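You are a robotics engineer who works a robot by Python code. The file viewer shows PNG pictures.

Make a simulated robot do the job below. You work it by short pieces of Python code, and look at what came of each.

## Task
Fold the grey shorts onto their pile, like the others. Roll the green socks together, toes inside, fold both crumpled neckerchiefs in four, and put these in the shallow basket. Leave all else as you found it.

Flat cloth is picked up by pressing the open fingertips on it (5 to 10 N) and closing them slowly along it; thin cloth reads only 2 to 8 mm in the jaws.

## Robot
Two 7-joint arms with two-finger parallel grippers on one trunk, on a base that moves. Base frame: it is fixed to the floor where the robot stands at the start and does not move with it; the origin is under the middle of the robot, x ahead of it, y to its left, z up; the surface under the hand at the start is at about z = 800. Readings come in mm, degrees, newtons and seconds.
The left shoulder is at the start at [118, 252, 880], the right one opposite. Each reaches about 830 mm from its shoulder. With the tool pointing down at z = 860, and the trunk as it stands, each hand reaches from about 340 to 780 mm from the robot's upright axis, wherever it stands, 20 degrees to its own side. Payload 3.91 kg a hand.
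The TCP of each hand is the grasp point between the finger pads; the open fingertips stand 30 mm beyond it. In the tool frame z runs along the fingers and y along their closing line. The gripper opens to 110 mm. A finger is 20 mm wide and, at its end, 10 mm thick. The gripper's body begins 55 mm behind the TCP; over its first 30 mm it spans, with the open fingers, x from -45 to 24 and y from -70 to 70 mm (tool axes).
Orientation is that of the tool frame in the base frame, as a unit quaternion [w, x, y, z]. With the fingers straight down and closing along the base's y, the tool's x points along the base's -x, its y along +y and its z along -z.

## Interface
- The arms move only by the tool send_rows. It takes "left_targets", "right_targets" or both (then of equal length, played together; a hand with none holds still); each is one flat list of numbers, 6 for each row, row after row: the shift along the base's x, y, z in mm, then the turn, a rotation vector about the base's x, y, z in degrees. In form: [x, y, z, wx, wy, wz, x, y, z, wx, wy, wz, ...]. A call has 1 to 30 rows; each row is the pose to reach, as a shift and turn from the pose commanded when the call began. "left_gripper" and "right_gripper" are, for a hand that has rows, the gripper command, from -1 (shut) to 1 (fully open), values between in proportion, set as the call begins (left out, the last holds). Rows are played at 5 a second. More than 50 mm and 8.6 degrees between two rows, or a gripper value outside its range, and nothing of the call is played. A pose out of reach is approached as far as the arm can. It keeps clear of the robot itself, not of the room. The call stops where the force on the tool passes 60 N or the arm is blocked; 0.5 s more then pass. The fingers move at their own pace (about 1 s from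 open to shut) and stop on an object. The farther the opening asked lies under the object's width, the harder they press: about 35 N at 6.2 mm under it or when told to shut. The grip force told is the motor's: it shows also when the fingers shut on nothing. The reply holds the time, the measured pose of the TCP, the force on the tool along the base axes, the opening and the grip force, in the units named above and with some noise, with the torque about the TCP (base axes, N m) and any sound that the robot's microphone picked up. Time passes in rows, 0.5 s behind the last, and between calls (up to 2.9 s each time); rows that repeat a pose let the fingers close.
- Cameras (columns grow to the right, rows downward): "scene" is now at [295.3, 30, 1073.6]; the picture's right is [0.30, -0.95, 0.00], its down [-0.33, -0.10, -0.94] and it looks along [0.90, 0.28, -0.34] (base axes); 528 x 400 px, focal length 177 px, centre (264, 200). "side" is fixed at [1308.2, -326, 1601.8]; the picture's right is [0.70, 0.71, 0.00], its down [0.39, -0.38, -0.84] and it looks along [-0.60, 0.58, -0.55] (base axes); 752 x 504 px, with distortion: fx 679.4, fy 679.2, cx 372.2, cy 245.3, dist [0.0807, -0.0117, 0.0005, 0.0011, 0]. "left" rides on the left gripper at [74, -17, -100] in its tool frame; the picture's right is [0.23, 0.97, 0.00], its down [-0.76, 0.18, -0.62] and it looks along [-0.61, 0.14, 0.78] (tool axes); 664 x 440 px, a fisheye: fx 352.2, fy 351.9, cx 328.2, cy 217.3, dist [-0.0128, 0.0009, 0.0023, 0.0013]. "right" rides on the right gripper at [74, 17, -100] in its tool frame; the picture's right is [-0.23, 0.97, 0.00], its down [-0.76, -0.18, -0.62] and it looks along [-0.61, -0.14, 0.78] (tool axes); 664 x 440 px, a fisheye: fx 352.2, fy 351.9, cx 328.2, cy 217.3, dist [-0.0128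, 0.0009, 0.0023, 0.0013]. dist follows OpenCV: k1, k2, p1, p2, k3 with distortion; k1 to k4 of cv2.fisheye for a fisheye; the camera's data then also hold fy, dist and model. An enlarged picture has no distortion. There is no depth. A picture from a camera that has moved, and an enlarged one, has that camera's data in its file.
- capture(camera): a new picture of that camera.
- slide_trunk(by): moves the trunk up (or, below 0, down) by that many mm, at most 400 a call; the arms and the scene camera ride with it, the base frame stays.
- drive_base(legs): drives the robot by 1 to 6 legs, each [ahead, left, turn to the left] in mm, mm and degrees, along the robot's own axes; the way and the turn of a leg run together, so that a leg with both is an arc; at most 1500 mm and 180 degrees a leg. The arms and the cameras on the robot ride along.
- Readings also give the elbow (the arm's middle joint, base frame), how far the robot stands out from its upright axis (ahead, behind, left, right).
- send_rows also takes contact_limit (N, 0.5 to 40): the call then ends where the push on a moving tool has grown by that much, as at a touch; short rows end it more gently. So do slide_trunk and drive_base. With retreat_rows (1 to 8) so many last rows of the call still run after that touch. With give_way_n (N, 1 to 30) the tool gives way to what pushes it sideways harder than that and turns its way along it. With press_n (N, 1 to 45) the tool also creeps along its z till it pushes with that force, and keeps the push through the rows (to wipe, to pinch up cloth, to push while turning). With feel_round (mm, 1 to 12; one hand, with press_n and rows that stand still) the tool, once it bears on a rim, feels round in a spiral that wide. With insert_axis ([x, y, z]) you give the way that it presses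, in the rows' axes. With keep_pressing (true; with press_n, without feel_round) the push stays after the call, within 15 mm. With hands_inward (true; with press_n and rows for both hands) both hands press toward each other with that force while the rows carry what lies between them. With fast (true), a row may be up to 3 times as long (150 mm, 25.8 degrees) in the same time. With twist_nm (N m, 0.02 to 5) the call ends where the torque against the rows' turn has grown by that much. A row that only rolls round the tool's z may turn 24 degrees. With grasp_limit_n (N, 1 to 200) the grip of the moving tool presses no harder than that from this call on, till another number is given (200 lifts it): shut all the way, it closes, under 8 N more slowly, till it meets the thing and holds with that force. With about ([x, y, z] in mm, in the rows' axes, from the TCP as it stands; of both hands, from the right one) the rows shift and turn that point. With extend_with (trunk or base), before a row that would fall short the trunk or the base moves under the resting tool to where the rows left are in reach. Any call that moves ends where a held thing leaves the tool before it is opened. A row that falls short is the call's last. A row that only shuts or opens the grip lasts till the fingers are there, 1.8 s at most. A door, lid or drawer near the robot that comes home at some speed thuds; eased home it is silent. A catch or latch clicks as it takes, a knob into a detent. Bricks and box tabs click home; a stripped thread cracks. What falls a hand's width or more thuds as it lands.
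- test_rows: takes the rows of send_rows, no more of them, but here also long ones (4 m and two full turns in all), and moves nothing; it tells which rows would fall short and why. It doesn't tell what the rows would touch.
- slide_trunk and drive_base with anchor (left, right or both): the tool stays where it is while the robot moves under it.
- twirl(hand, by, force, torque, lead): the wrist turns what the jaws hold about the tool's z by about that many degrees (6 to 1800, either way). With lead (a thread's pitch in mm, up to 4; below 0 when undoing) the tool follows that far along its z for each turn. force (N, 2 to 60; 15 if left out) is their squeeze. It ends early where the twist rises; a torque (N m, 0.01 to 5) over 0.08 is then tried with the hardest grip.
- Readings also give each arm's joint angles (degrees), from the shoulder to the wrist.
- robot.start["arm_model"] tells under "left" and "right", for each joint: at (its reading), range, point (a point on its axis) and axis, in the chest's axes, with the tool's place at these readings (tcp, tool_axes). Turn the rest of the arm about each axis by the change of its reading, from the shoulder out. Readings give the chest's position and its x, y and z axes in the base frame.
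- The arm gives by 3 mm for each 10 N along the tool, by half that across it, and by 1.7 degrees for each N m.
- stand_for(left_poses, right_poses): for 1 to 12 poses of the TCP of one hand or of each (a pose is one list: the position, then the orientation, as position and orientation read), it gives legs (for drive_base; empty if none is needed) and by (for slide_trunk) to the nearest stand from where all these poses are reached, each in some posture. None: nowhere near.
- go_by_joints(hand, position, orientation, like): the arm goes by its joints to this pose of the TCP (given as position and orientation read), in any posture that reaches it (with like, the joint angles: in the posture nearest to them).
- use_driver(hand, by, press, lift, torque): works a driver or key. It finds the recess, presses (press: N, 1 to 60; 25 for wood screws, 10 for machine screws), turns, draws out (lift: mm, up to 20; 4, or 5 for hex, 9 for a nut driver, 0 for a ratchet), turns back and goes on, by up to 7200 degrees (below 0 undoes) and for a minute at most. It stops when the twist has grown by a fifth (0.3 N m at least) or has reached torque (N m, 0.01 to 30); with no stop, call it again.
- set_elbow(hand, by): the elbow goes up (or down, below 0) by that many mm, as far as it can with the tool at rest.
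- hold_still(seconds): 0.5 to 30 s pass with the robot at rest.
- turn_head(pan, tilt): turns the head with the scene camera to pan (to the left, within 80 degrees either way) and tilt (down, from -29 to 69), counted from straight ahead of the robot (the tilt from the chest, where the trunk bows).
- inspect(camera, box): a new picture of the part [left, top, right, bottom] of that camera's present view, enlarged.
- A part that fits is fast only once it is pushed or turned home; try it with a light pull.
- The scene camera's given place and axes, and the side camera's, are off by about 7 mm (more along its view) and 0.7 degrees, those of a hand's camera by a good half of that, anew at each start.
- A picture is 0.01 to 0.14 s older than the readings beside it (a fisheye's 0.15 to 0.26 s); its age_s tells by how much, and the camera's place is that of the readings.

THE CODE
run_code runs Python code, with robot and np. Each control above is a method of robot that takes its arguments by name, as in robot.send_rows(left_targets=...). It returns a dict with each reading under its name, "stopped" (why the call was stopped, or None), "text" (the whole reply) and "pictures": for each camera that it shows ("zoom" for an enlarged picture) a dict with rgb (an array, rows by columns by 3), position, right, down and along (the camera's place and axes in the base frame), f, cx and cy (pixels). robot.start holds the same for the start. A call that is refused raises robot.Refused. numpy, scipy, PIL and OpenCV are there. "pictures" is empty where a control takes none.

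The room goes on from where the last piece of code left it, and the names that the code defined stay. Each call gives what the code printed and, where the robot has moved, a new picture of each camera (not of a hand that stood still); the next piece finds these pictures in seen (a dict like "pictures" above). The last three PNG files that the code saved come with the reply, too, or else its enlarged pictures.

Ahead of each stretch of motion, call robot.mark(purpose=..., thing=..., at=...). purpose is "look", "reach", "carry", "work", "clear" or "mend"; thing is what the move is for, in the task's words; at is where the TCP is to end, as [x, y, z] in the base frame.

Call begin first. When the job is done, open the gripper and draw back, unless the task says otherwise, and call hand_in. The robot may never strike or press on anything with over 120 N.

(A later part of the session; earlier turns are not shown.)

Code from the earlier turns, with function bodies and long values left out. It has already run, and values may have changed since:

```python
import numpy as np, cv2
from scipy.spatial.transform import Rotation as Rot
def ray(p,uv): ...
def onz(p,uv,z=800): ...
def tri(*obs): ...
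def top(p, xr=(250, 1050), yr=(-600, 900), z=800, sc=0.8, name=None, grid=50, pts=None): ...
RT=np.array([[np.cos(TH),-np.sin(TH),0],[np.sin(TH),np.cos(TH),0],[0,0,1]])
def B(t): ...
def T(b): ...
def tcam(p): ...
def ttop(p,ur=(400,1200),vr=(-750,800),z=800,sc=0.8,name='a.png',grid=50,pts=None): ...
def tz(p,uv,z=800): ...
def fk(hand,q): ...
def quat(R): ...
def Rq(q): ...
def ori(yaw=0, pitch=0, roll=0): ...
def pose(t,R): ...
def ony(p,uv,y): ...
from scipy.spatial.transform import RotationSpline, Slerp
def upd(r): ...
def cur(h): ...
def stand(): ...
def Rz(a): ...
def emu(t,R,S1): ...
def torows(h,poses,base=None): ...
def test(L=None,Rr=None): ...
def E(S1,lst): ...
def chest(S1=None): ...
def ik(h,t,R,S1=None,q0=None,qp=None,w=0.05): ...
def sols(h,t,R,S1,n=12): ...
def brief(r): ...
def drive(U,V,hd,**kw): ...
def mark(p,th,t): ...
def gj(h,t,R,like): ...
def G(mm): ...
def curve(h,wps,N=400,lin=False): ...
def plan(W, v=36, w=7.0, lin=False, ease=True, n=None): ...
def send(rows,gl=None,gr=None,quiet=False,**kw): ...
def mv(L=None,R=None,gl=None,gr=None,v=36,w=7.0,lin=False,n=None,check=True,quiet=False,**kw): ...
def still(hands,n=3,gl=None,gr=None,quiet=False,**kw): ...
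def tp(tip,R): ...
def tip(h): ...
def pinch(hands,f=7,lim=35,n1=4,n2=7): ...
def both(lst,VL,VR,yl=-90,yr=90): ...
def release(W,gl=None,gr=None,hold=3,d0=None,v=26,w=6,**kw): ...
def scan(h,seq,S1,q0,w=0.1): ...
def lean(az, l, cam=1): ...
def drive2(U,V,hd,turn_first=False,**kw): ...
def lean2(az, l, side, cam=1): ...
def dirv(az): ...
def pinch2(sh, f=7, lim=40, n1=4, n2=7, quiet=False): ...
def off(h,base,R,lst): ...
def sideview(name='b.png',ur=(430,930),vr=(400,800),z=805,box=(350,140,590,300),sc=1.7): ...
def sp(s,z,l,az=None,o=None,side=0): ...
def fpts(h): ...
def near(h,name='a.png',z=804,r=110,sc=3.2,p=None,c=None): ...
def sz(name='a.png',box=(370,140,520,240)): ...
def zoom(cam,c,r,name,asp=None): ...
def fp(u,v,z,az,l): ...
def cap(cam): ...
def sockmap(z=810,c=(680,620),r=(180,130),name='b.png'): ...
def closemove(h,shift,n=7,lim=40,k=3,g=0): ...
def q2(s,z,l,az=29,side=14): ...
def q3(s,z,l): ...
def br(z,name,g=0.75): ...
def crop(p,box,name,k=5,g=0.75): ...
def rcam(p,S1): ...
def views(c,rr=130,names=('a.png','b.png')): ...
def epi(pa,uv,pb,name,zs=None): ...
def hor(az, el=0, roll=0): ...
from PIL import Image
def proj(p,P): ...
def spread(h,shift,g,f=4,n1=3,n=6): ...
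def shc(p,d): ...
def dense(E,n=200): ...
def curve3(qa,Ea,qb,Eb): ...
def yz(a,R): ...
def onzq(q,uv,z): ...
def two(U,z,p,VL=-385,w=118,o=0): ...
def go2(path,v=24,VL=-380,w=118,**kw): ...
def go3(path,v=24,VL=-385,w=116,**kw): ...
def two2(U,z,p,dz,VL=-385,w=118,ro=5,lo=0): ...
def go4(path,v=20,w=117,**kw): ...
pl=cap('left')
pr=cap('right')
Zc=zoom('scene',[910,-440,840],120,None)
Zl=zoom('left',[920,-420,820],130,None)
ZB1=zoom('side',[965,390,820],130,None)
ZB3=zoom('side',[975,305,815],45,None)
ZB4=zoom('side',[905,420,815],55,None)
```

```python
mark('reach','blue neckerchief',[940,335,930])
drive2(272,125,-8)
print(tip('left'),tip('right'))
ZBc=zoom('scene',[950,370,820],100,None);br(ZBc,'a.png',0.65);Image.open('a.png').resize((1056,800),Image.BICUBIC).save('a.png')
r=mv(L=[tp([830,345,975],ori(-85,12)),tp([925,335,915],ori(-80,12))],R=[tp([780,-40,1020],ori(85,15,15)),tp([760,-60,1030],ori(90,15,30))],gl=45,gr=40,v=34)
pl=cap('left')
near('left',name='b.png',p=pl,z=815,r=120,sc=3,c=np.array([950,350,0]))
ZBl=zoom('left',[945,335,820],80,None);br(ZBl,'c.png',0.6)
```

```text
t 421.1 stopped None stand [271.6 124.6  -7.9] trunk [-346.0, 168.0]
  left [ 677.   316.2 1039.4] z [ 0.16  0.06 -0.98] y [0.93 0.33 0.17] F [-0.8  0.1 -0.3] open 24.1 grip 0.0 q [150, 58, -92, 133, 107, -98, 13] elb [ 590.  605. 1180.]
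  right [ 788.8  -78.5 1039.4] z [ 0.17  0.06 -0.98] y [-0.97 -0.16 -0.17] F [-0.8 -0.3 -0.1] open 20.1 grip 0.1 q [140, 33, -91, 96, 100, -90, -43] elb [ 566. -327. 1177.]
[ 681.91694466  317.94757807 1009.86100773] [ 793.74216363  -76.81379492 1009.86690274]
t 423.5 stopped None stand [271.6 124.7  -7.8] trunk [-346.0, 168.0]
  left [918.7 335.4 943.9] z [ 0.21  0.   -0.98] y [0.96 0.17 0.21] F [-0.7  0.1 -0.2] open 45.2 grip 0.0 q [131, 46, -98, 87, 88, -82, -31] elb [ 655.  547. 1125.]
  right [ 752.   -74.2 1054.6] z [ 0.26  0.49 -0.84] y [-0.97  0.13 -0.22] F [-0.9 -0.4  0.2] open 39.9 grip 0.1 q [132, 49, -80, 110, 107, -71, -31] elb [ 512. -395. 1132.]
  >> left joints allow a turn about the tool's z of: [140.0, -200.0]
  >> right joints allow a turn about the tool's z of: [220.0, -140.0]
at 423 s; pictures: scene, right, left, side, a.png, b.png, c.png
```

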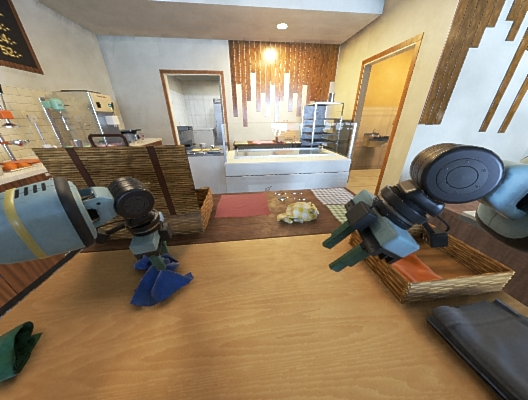

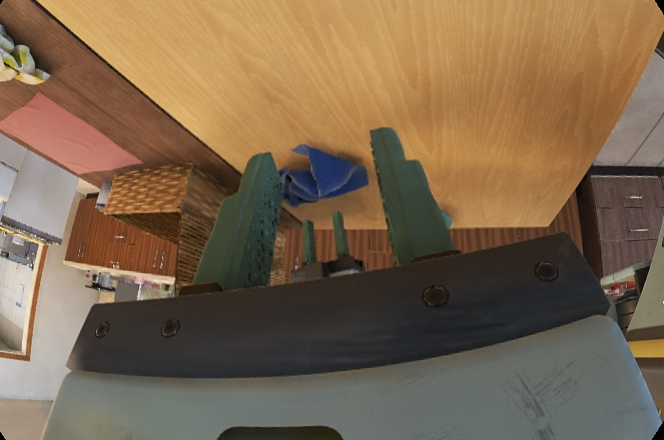

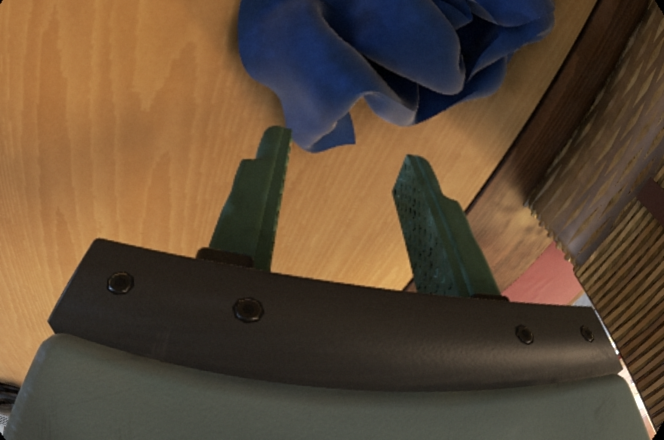

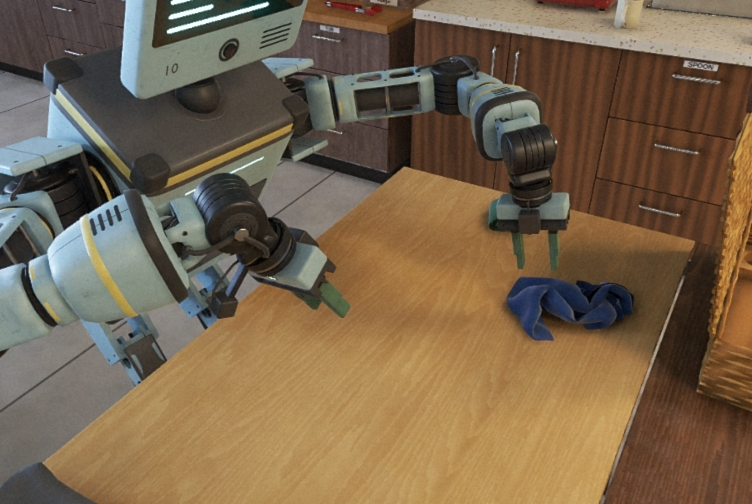

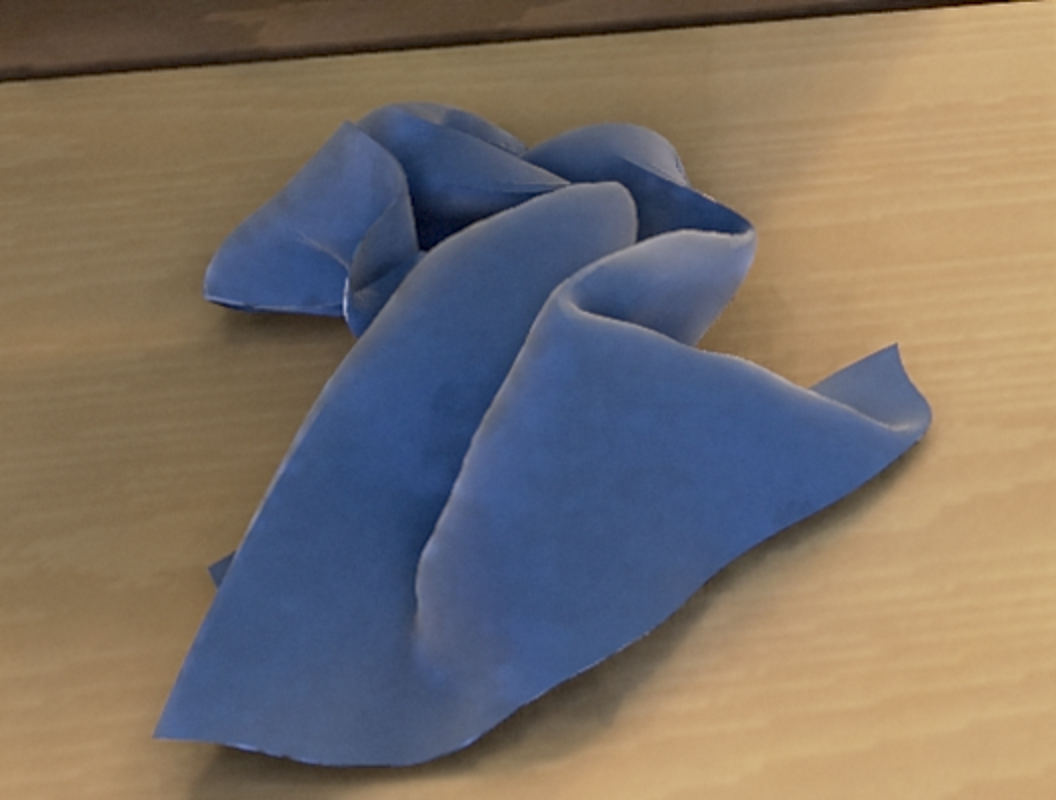

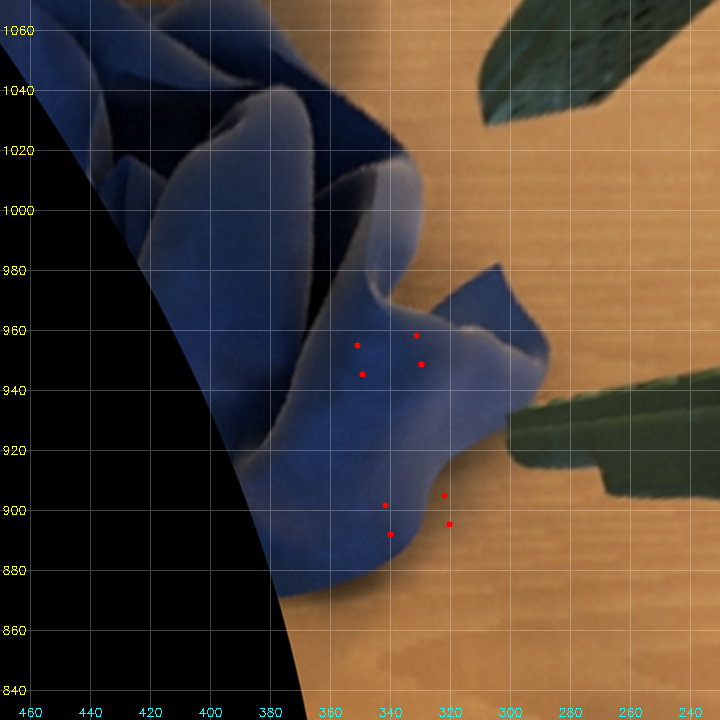

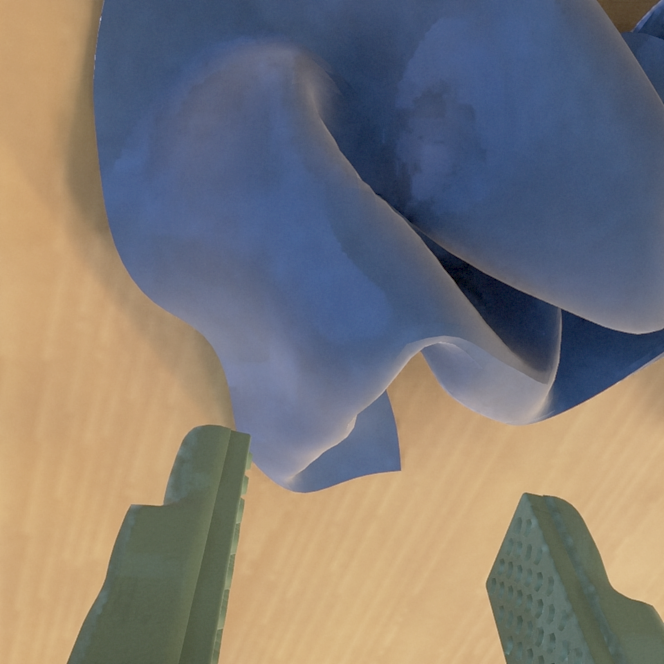

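```python
ZBr=zoom('right',[920,350,815],90,None);br(ZBr,'a.png',0.6)
qc=shc(ZBc,[0,7,5]);ql=tcam(ZBl)
print('C1',tri((ql,(400,470)),(qc,(896/2,344/2))),tri((ql,(400,470)),(tcam(ZB3),(431,383))))
Ec=np.array([(915,445),(860,487),(800,522),(740,560),(700,590),(650,630),(590,668),(520,707),(470,745),(400,765),(300,760),(230,745),(155,737)])/2
print(curve3(ql,[(275,485),(235,432),(228,385),(205,335),(165,308),(125,270),(103,200),(95,100),(102,10)],qc,Ec))
print(curve3(ql,[(275,485),(235,432),(228,385),(205,335),(165,308),(125,270),(103,200),(95,100),(102,10)],tcam(ZB1),[(290,407),(265,385),(247,358),(238,332),(215,308),(192,280),(186,252),(205,220),(222,193),(238,170)]))
print('fold pt',tri((qc,(155/2,737/2)),(tcam(ZB1),(238,170))))
```

```text
C1 (array([988.7, 297.8, 799. ]), [2.5, 2.5]) (array([989.8, 296.4, 800.1]), [0.9, 0.9])
[[9.499e+02 2.810e+02 8.044e+02 5.300e+00]
 [9.314e+02 2.950e+02 8.039e+02 2.000e-01]
 [9.252e+02 3.077e+02 8.011e+02 1.000e-01]
 [9.140e+02 3.202e+02 8.017e+02 2.000e-01]
 [9.006e+02 3.258e+02 8.073e+02 1.000e-01]
 [8.880e+02 3.330e+02 8.110e+02 3.000e-01]
 [8.793e+02 3.467e+02 8.095e+02 4.000e-01]
 [8.733e+02 3.651e+02 8.018e+02 0.000e+00]
 [8.711e+02 3.819e+02 7.978e+02 1.000e-01]]
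[[9.498e+02 2.812e+02 8.046e+02 0.000e+00]
 [9.304e+02 2.968e+02 8.077e+02 1.000e-01]
 [9.245e+02 3.088e+02 8.038e+02 1.000e-01]
 [9.000e+02 3.463e+02 8.738e+02 1.000e-01]
 [8.937e+02 3.430e+02 8.570e+02 0.000e+00]
 [8.878e+02 3.339e+02 8.137e+02 1.000e-01]
 [8.791e+02 3.482e+02 8.151e+02 5.000e-01]
 [8.733e+02 3.651e+02 8.017e+02 1.300e+00]
 [8.711e+02 3.815e+02 7.933e+02 0.000e+00]]
fold pt (array([875.4, 435.6, 809.7]), [0.8, 0.8])
at 423 s; pictures: a.png
```

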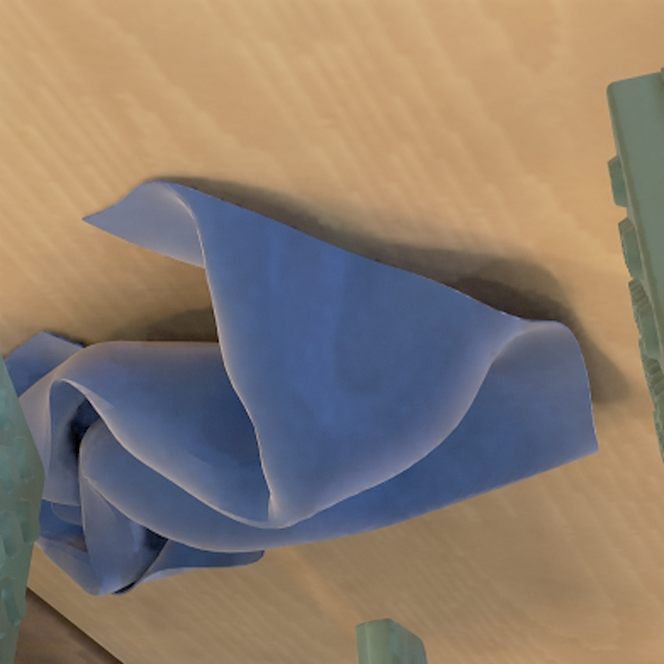

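```python
Rl=yz(-15,ori(-90,9))
mark('reach','blue neckerchief',[944,326,840])
r=mv(L=[tp([947,326,852],Rl),tp([949,325,811],Rl)],gl=40,v=24,quiet=True)
Zl=zoom('left',[955,320,815],45,None);a0=(255*(Zl['rgb']/255.)**0.6).astype(np.uint8)
Zs=zoom('side',[955,320,815],60,None);br(Zs,'b.png',0.65)
Image.fromarray(a0).save('a.png')
```

```text
at 425 s; pictures: scene, left, side, b.png, a.png
```

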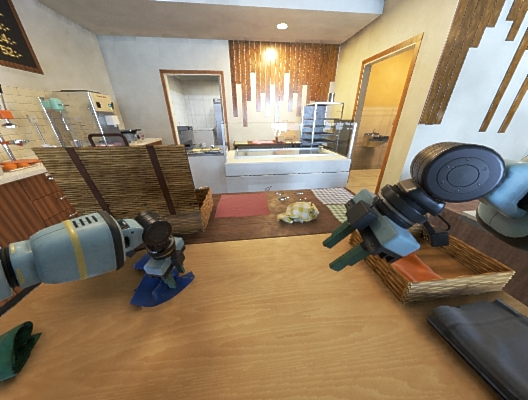

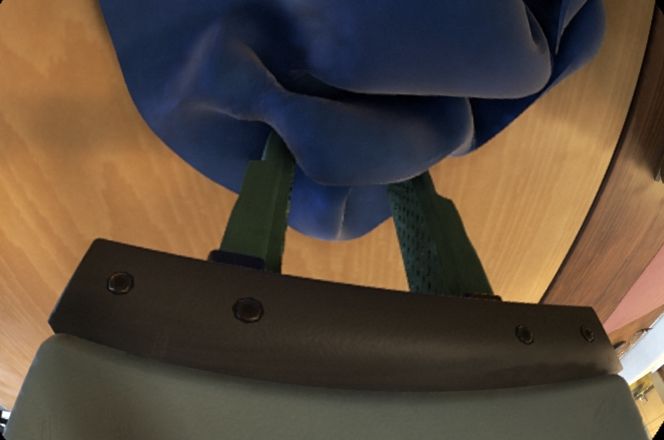

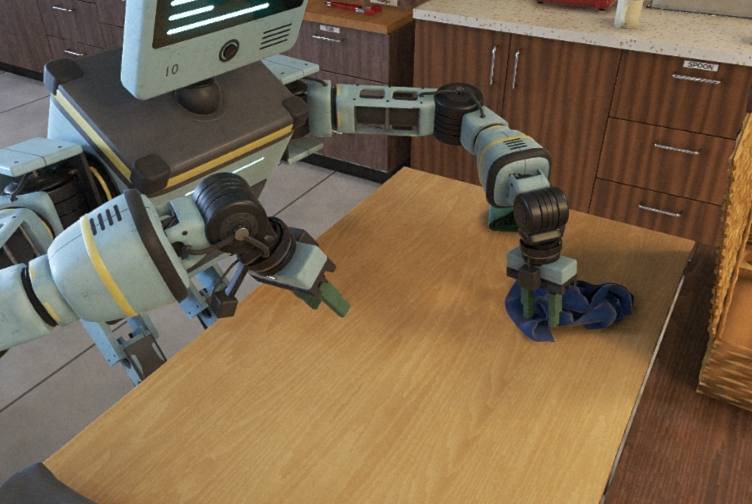

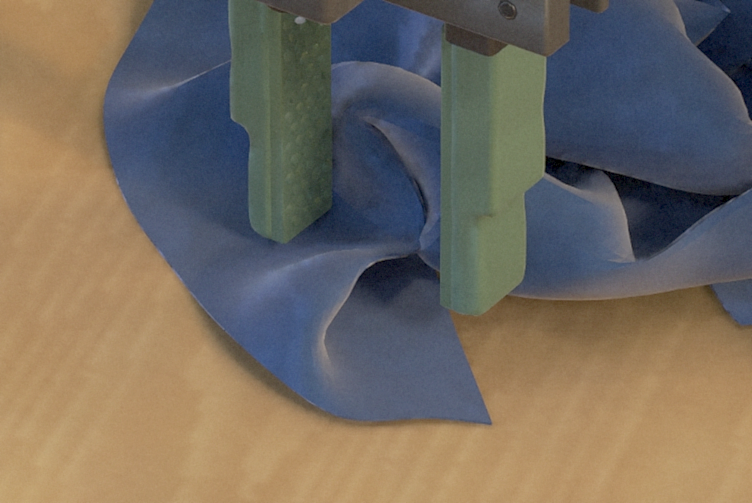

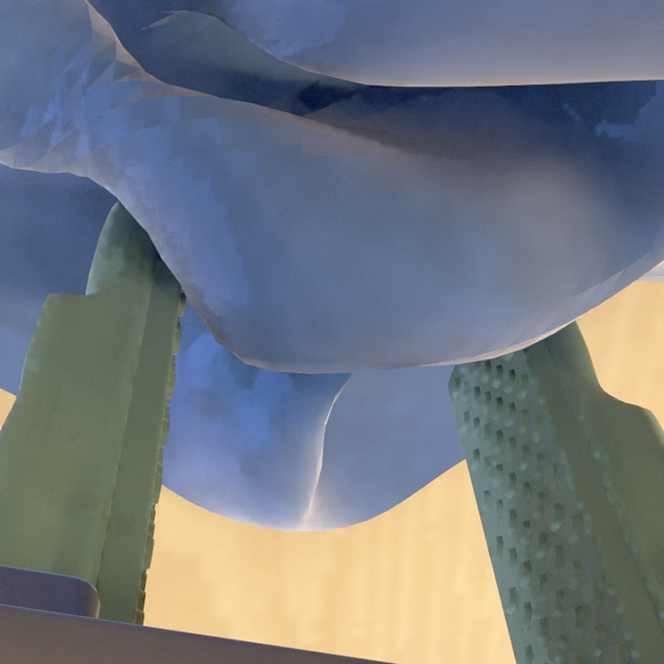

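```python
t,R=cur('left')
rows={'left':[(t+np.array(d,float),R) for d in [(-2,-6,-1),(-4,-11,-2),(-4,-12,-2),(-4,-12,-2),(-4,-12,-2),(-4,-12,-2),(-4,-12,-2)]]}
r=send(rows,gl=0,grasp_limit_n=12)
Zs=zoom('side',[955,315,815],60,None);br(Zs,'b.png',0.65)
if r['left_opening']>1.6:
    mark('work','blue neckerchief',[800,200,1280])
    r=mv(L=[tp([935,305,880],yz(-15,ori(-90,12))),tp([880,250,1080],yz(-8,ori(-90,25))),tp([820,190,1260],ori(-90,35))],v=36)
    Zc=zoom('scene',[820,190,1080],190,None); br(Zc,'a.png',0.6);Image.open('a.png').resize((1056,800),Image.BICUBIC).save('a.png')
    Zs=zoom('side',[820,190,1060],220,None);br(Zs,'c.png',0.65)
```

```text
t 427.3 stopped None stand [271.6 124.6  -7.8] trunk [-346.0, 168.0]
  left [939.9 314.3 839.2] z [ 0.15 -0.04 -0.99] y [ 0.95 -0.25  0.16] F [-0.7  0.3  0.5] open 13.5 grip 0.3 q [121, 40, -100, 77, 88, -73, -59] elb [ 677.  515. 1077.]
  right [ 751.9  -74.1 1055. ] z [ 0.26  0.48 -0.84] y [-0.97  0.13 -0.22] F [-1.1 -0.4  0.3] open 39.9 grip 0.1 q [132, 49, -80, 110, 107, -71, -30] elb [ 512. -395. 1132.]
  >> left joints allow a turn about the tool's z of: [110.0, -230.0]
t 431.1 stopped None stand [271.6 124.6  -7.8] trunk [-346.0, 168.0]
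  left [ 803.3  189.7 1284.8] z [ 0.58  0.   -0.82] y [0.82 0.   0.58] F [-0.5 -0.1 -0.8] open 2.0 grip 10.8 q [164, 26, -85, 86, 95, -103, -23] elb [ 616.  453. 1299.]
  right [ 752.1  -74.1 1055. ] z [ 0.26  0.48 -0.84] y [-0.97  0.13 -0.22] F [-0.9 -0.6  0.5] open 39.9 grip 0.0 q [132, 49, -81, 110, 107, -71, -31] elb [ 512. -395. 1135.]
  >> left joints allow a turn about the tool's z of: [140.0, -190.0]
at 432 s; pictures: scene, left, side, b.png, a.png, c.png
```

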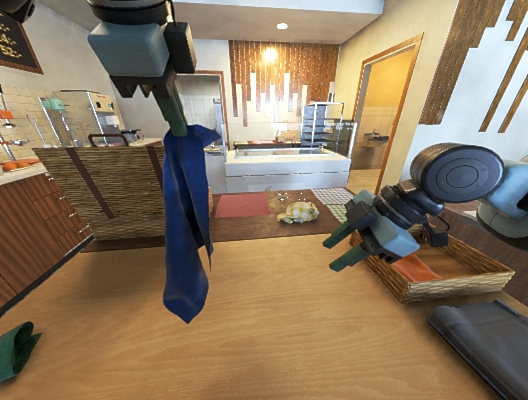

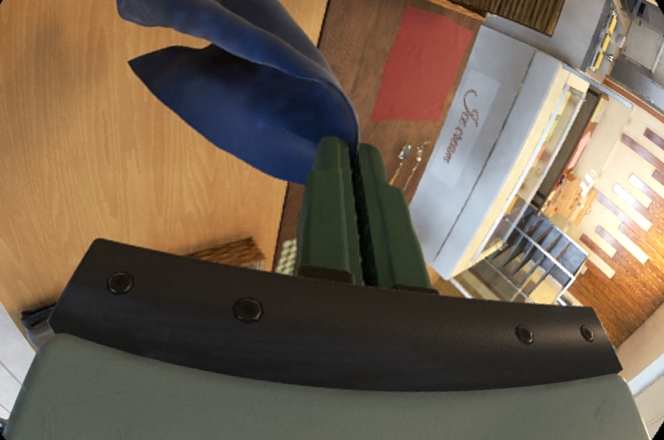

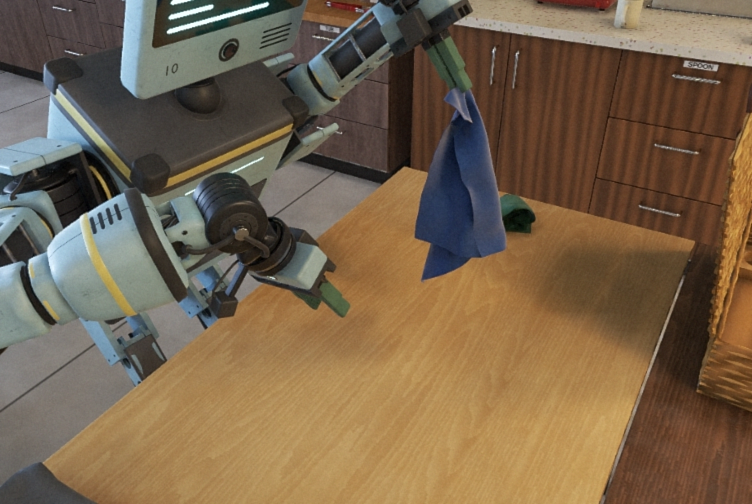

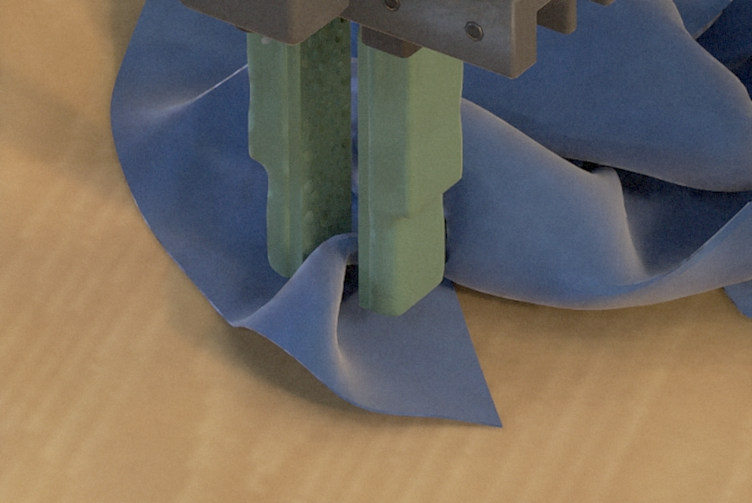

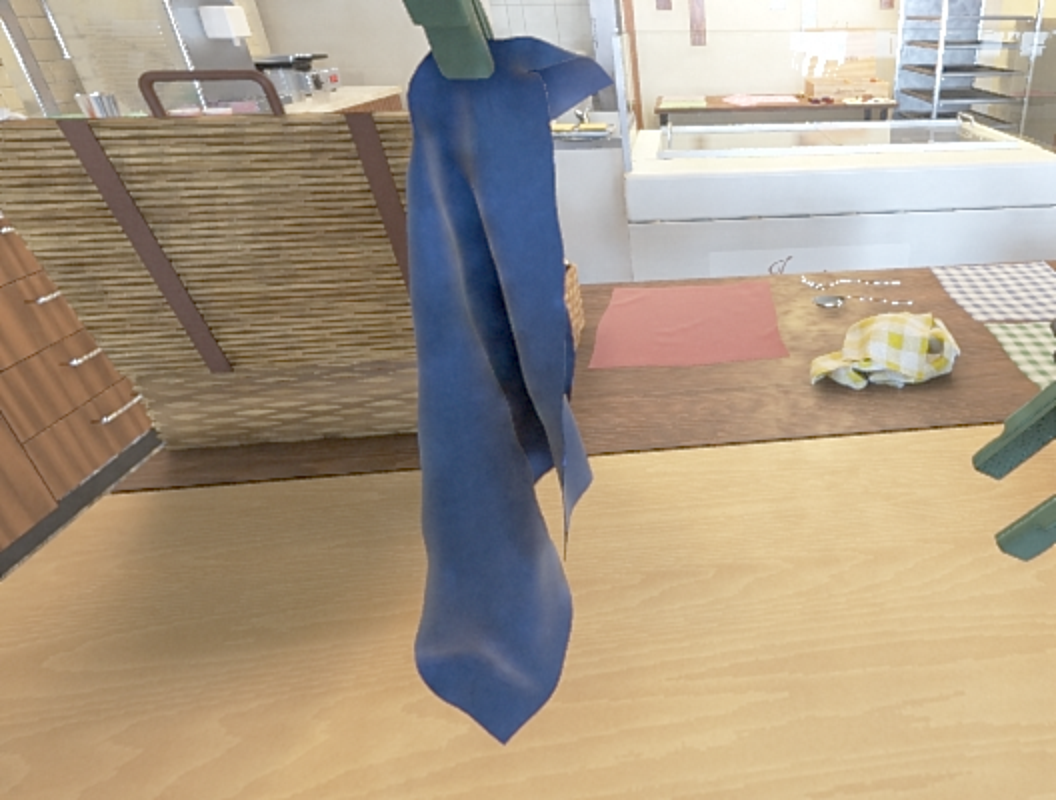

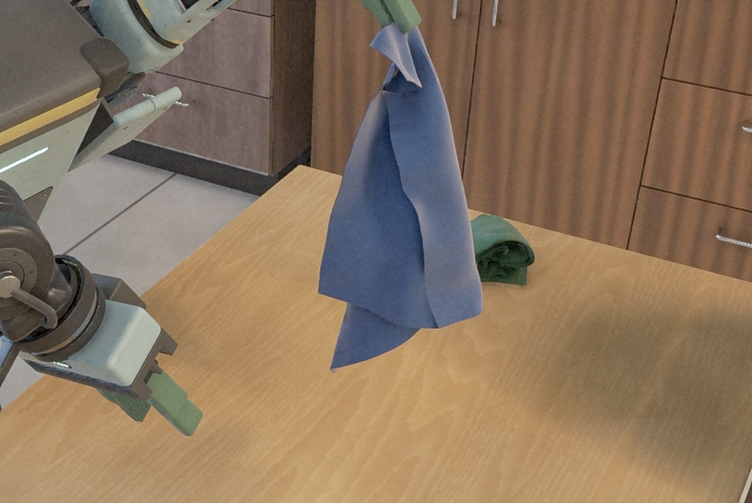

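```python
Zc=zoom('scene',[825,150,1235],60,None); br(Zc,'a.png',0.6);Image.open('a.png').resize((1056,800),Image.BICUBIC).save('a.png')
Zs=zoom('side',[825,150,1235],65,None);br(Zs,'b.png',0.65)
Zr=zoom('right',[820,170,1080],190,None)
Zs2=zoom('side',[820,190,1060],200,None)
Image.fromarray(np.hstack([(255*(z['rgb'][:503]/255.)**0.6).astype(np.uint8) for z in (Zr,Zs2)])).save('c.png')
```

```text
at 435 s; pictures: a.png, b.png, c.png
```

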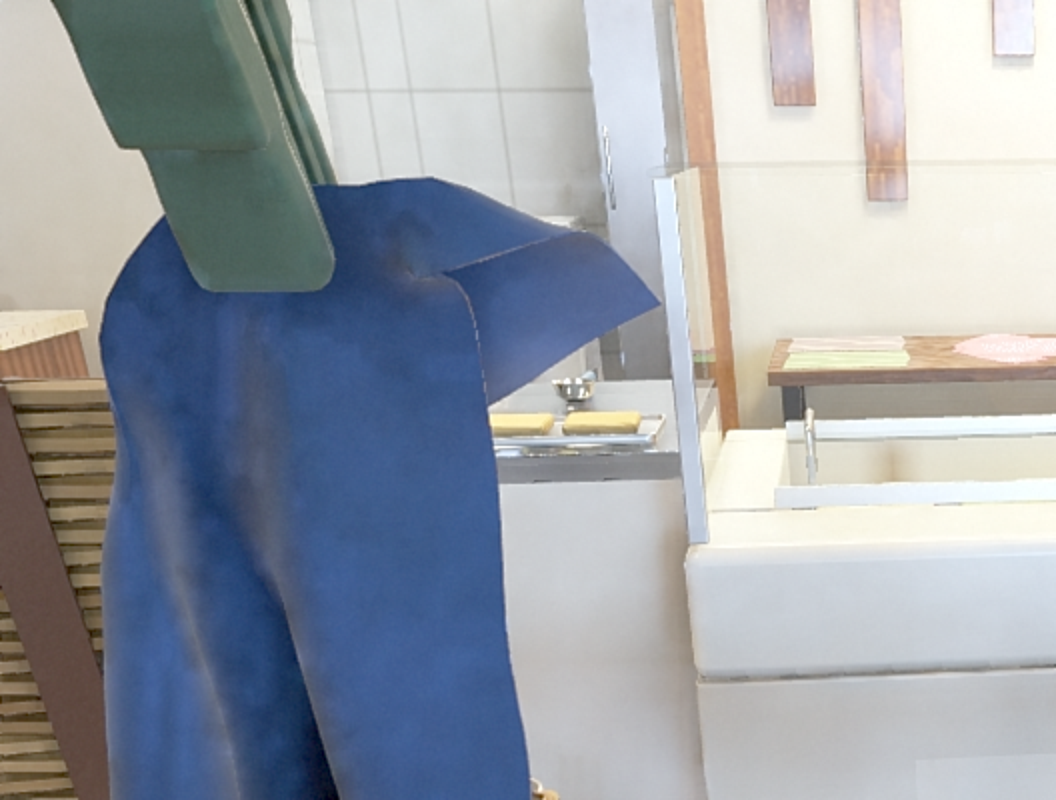

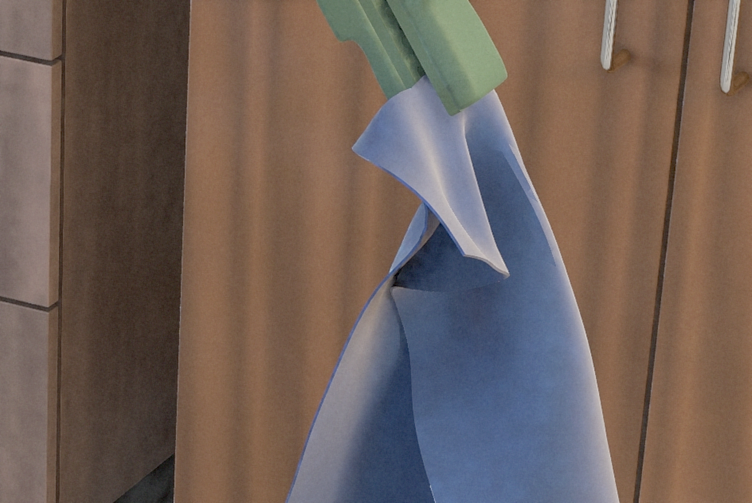

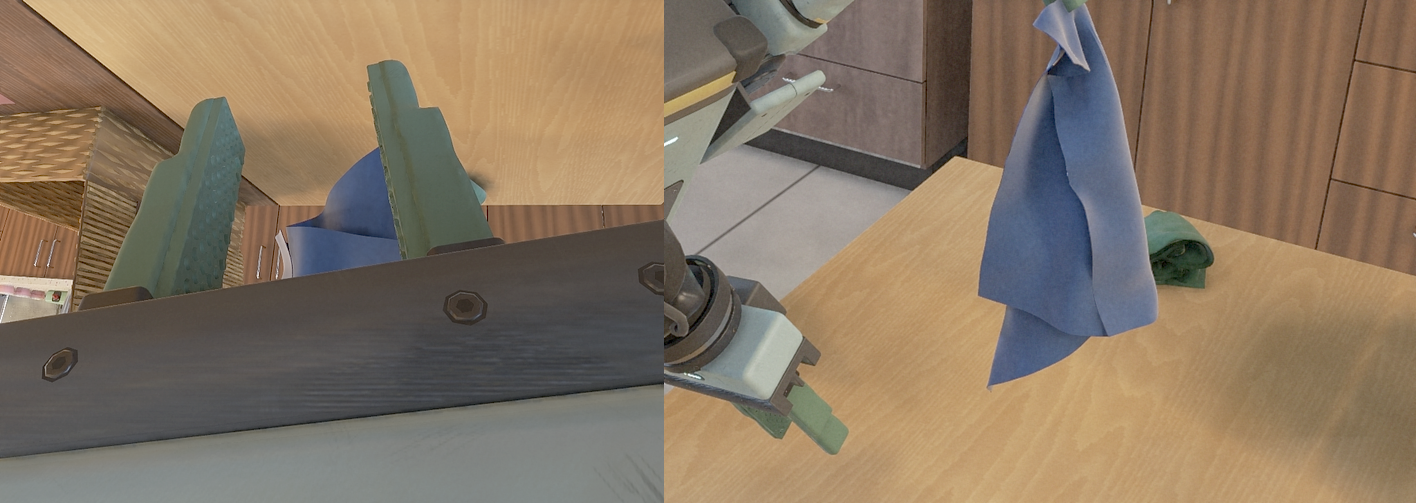

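```python
qc=shc(Zc,[0,7,5]);qs=tcam(Zs)
C1=tri((qc,(660/2,303/2)),(qs,(509,276)));print(C1)
print(curve3(qc,np.array([(630,268),(600,238),(585,232),(540,243),(500,255),(445,273)])/2,qs,[(509,276),(487,260),(465,256),(445,228),(425,200),(390,172),(353,150)]))
print(curve3(qc,np.array([(620,325),(580,347),(540,372),(490,402)])/2,qs,[(509,276),(480,286),(440,292),(393,287),(400,320)]))
print('left tip',tri((qc,(330/2,280/2)),(qs,(418,82))),tri((qc,(335/2,190/2)),(qs,(452,114))),tip('left'))
print('S',[tz(Zs2,(316,296),z)[0].round() for z in (1040,1020,1000,980)])
```

```text
(array([ 867.4,  135.5, 1248.5]), [5.0, 5.0])
[[ 829.3  138.6 1262.5    0. ]
 [ 820.6  142.1 1268.     3.9]
 [ 819.9  144.4 1269.     5.7]
 [ 816.9  151.6 1267.5    7.2]
 [ 814.1  158.  1265.8    8.1]
 [ 810.4  166.5 1263.4    9.2]]
[[ 864.4  145.5 1249.3    9.8]
 [ 861.3  153.3 1245.6    9.7]
 [ 858.1  161.1 1241.4    9.1]
 [ 854.2  170.6 1236.4    8.5]]
left tip (array([ 816.2,  187.2, 1264. ]), [2.1, 2.1]) (array([ 828.6,  183.8, 1268.8]), [7.2, 7.2]) [ 820.55913637  189.67253006 1260.29069834]
S [array([ 792.,  136., 1040.]), array([ 778.,  164., 1020.]), array([ 764.,  193., 1000.]), array([750., 221., 980.])]
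at 435 s; pictures: none, as the robot has not moved
```

```python
def fit(p,P,uv):
    q=dict(tcam(p));d=ray(q,np.array([uv],float))[0];P=np.array(P,float)
    w=P-q['position'];off=w-(w@d)*d;q['position']=q['position']+off;print('shift',off.round(1));return q
qc=fit(Zc,(812,189.7,1254.3),(266/2,290/2));qs=fit(Zs,(829,189.7,1266.3),(480,98))
C1=tri((qc,(660/2,303/2)),(qs,(509,276)));print(C1)
print(curve3(qc,np.array([(630,268),(600,238),(585,232),(540,243),(500,255),(445,273)])/2,qs,[(509,276),(487,260),(465,256),(445,228),(425,200),(390,172),(353,150)]))
print(curve3(qc,np.array([(620,325),(580,347),(540,372),(490,402)])/2,qs,[(509,276),(480,286),(440,292),(393,287),(400,320)]))
print(curve3(qc,np.array([(620,325),(580,347),(540,372),(490,402)])/2,qs,[(509,276),(495,240),(480,195),(468,150),(465,115)]))
for a,b in [((585,232),(465,256)),((445,273),(353,150)),((585,232),(353,150)),((660,303),(465,256))]: print(tri((qc,np.array(a)/2),(qs,b)))
```

```text
shift [-0.4  0.9 -1.6]
shift [-3.6 -0.6  2.3]
(array([ 864.2,  131.2, 1246.8]), [0.1, 0.1])
[[8.4490e+02 1.3420e+02 1.2547e+03 1.0000e-01]
 [8.3470e+02 1.3780e+02 1.2606e+03 0.0000e+00]
 [8.3010e+02 1.3970e+02 1.2618e+03 0.0000e+00]
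 [8.2370e+02 1.4660e+02 1.2605e+03 0.0000e+00]
 [8.1800e+02 1.5260e+02 1.2590e+03 0.0000e+00]
 [8.1130e+02 1.6060e+02 1.2567e+03 0.0000e+00]]
[[ 860.4  138.9 1243.1    0. ]
 [ 857.1  146.6 1239.4    0. ]
 [ 853.   154.2 1235.4    0. ]
 [ 848.4  163.4 1230.6    0. ]]
[[8.6100e+02 1.3900e+02 1.2430e+03 4.0000e-01]
 [8.5790e+02 1.4670e+02 1.2393e+03 6.0000e-01]
 [8.5470e+02 1.5440e+02 1.2351e+03 1.2000e+00]
 [8.5090e+02 1.6390e+02 1.2302e+03 1.8000e+00]]
(array([ 850.3,  139.3, 1254. ]), [7.3, 7.3])
(array([ 807.9,  160.1, 1257.5]), [0.6, 0.6])
(array([ 817.2,  138.9, 1264.7]), [2.3, 2.3])
(array([ 852.5,  130.5, 1248.8]), [1.1, 1.1])
at 435 s; pictures: none, as the robot has not moved
```

```python
def Rzx(z,x):
    z=np.array(z,float);z/=np.linalg.norm(z);x=np.array(x,float);x-=(x@z)*z;x/=np.linalg.norm(x)
    return RT@np.stack([x,np.cross(z,x),z],1)
a=-55;tl=np.array([820,190,1262.]);Q=Rz(a)
c1=tl+Q@(np.array([864.2,131.2,1246.8])-tip('left'))
e1=Q@np.array([-0.91,0.14,0.38]);e2=Q@np.array([-0.41,0.82,-0.41])
b=0.42*e1+0.58*e2;b/=np.linalg.norm(b)
Rr=Rzx(b,e2-e1);print(c1,b,(RT.T@Rr).round(2))
mark('reach','blue neckerchief',(c1-50*b).round().tolist())
Rm=Rot.from_matrix(np.array([cur('right')[1],Rr]));Rmid=Slerp([0,1],Rm)(0.65).as_matrix()
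r=mv(L=[tp(tl,yz(a*0.7,ori(-90,35))),tp(tl,yz(a,ori(-90,35)))],R=[tp(c1-120*b+[0,0,-50],Rmid),tp(c1-22*b,Rr)],gr=30,v=30,w=7)
Zr=zoom('right',c1,45,None);br(Zr,'c.png',0.6)
Zc=zoom('scene',c1,60,None); br(Zc,'a.png',0.6);Image.open('a.png').resize((1056,800),Image.BICUBIC).save('a.png')
Zs=zoom('side',c1,65,None);br(Zs,'b.png',0.65)
```

```text
[ 797.13347851  120.71303193 1248.50930166] [ 0.09989328  0.99044255 -0.09510465] [[ 0.72 -0.68  0.1 ]
 [-0.14 -0.    0.99]
 [-0.68 -0.73 -0.1 ]]
t 438.1 stopped None stand [271.6 124.7  -7.8] trunk [-346.0, 168.0]
  left [ 810.1  203.8 1286. ] z [ 0.33 -0.47 -0.82] y [ 0.47 -0.67  0.57] F [ 0.2 -0.1 -0.2] open 2.0 grip 11.2 q [153, 35, -71, 82, 108, -94, -79] elb [ 638.  501. 1242.]
  right [ 792.4   69.4 1254. ] z [ 0.1   0.99 -0.09] y [-0.68  0.   -0.73] F [-1.3 -1.3  1. ] open 30.0 grip 0.0 q [120, 27, -54, 88, 130, -50, -80] elb [ 598. -302. 1095.]
  >> left joints allow a turn about the tool's z of: [90.0, -250.0]
  >> right joints allow a turn about the tool's z of: [270.0, -100.0]
at 438 s; pictures: scene, right, left, side, c.png, a.png, b.png
```

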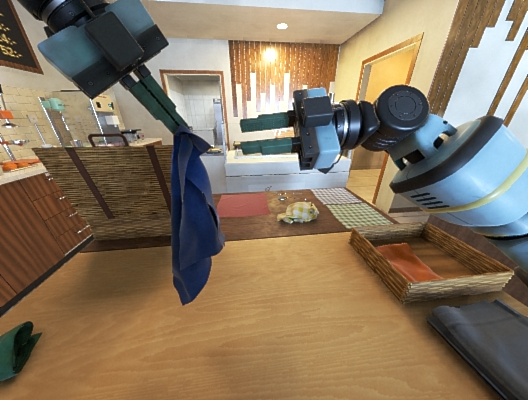

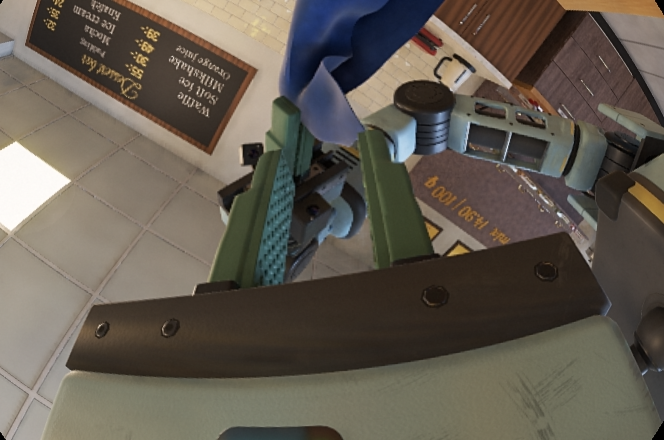

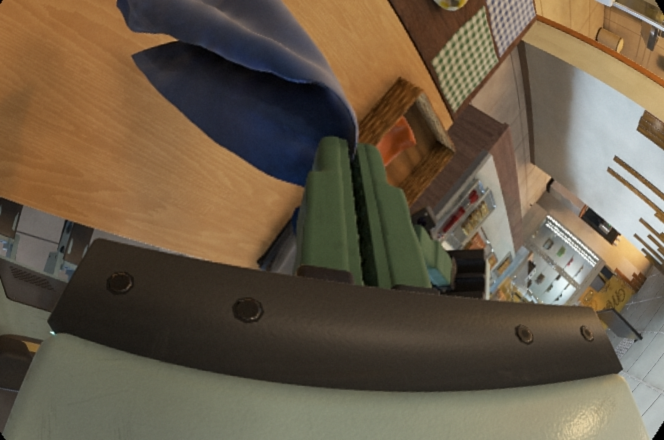

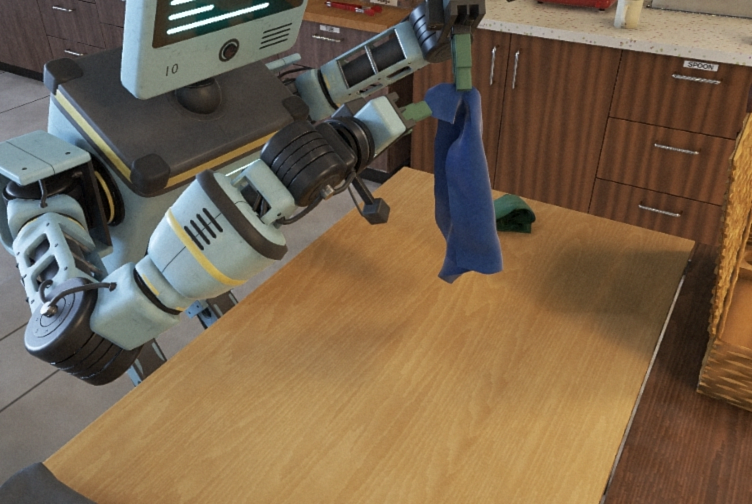

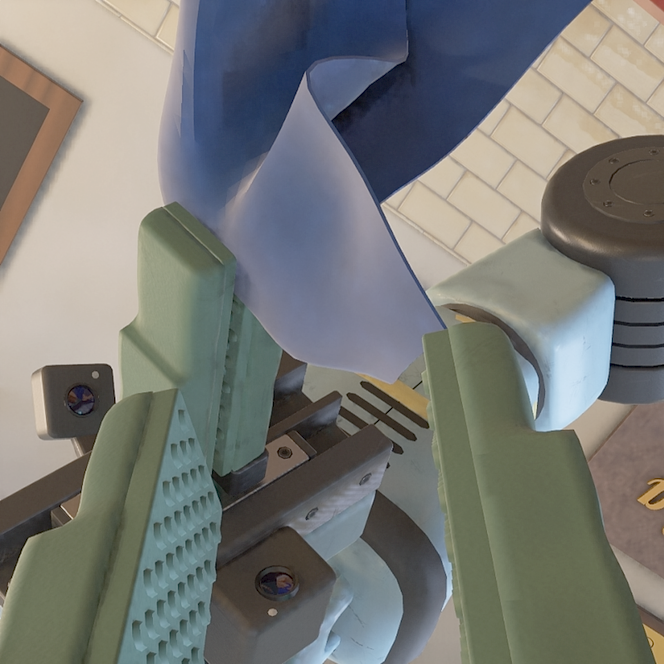

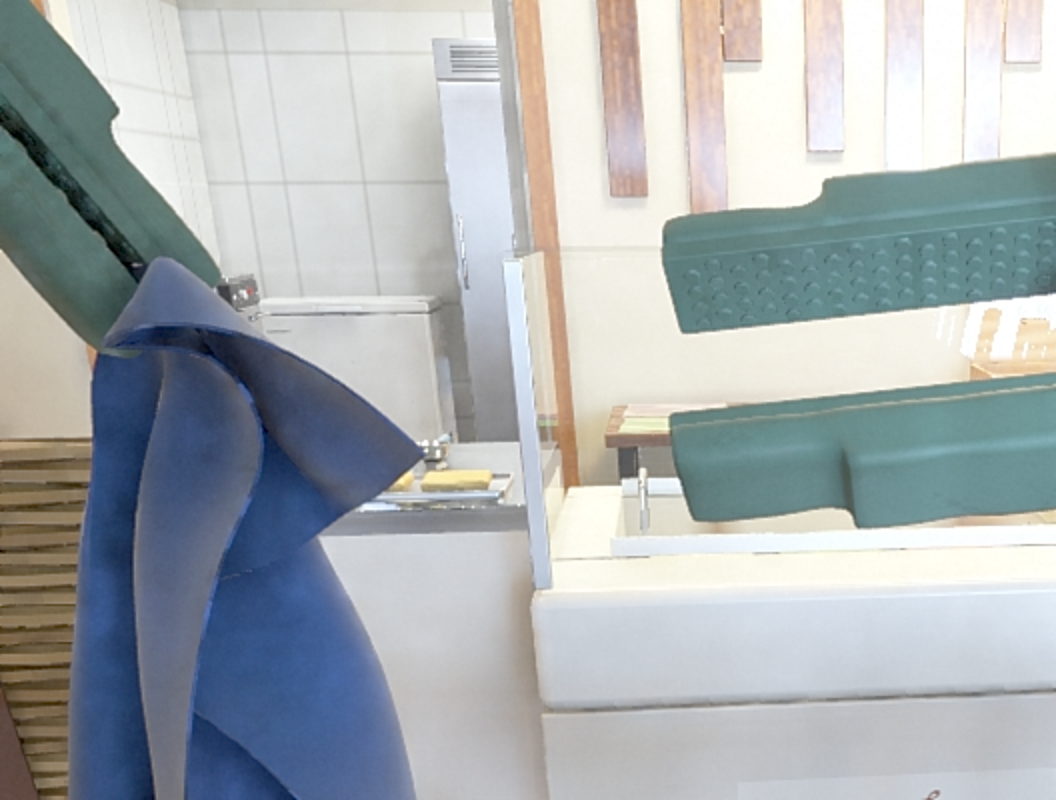

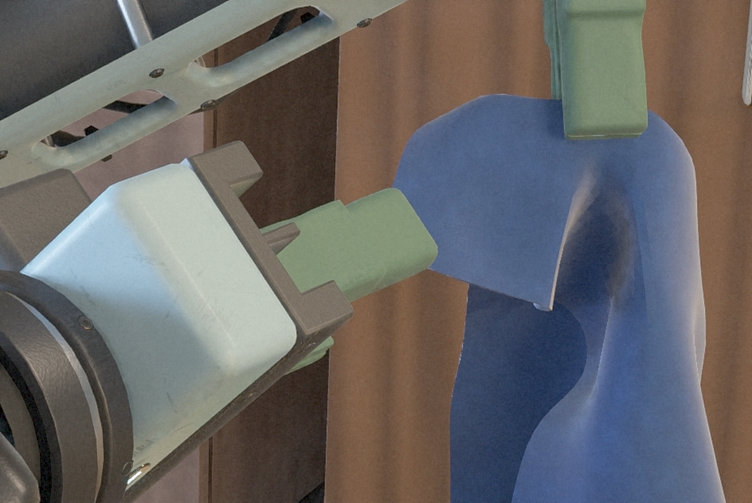

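```python
Zr=zoom('right',c1+[0,20,-15],45,None);br(Zr,'c.png',0.6)
Zc=zoom('scene',c1+[0,20,-15],60,None); br(Zc,'a.png',0.6);Image.open('a.png').resize((1056,800),Image.BICUBIC).save('a.png')
Zs=zoom('side',c1+[0,20,-15],65,None);br(Zs,'b.png',0.65)
```

```text
at 438 s; pictures: c.png, a.png, b.png
```

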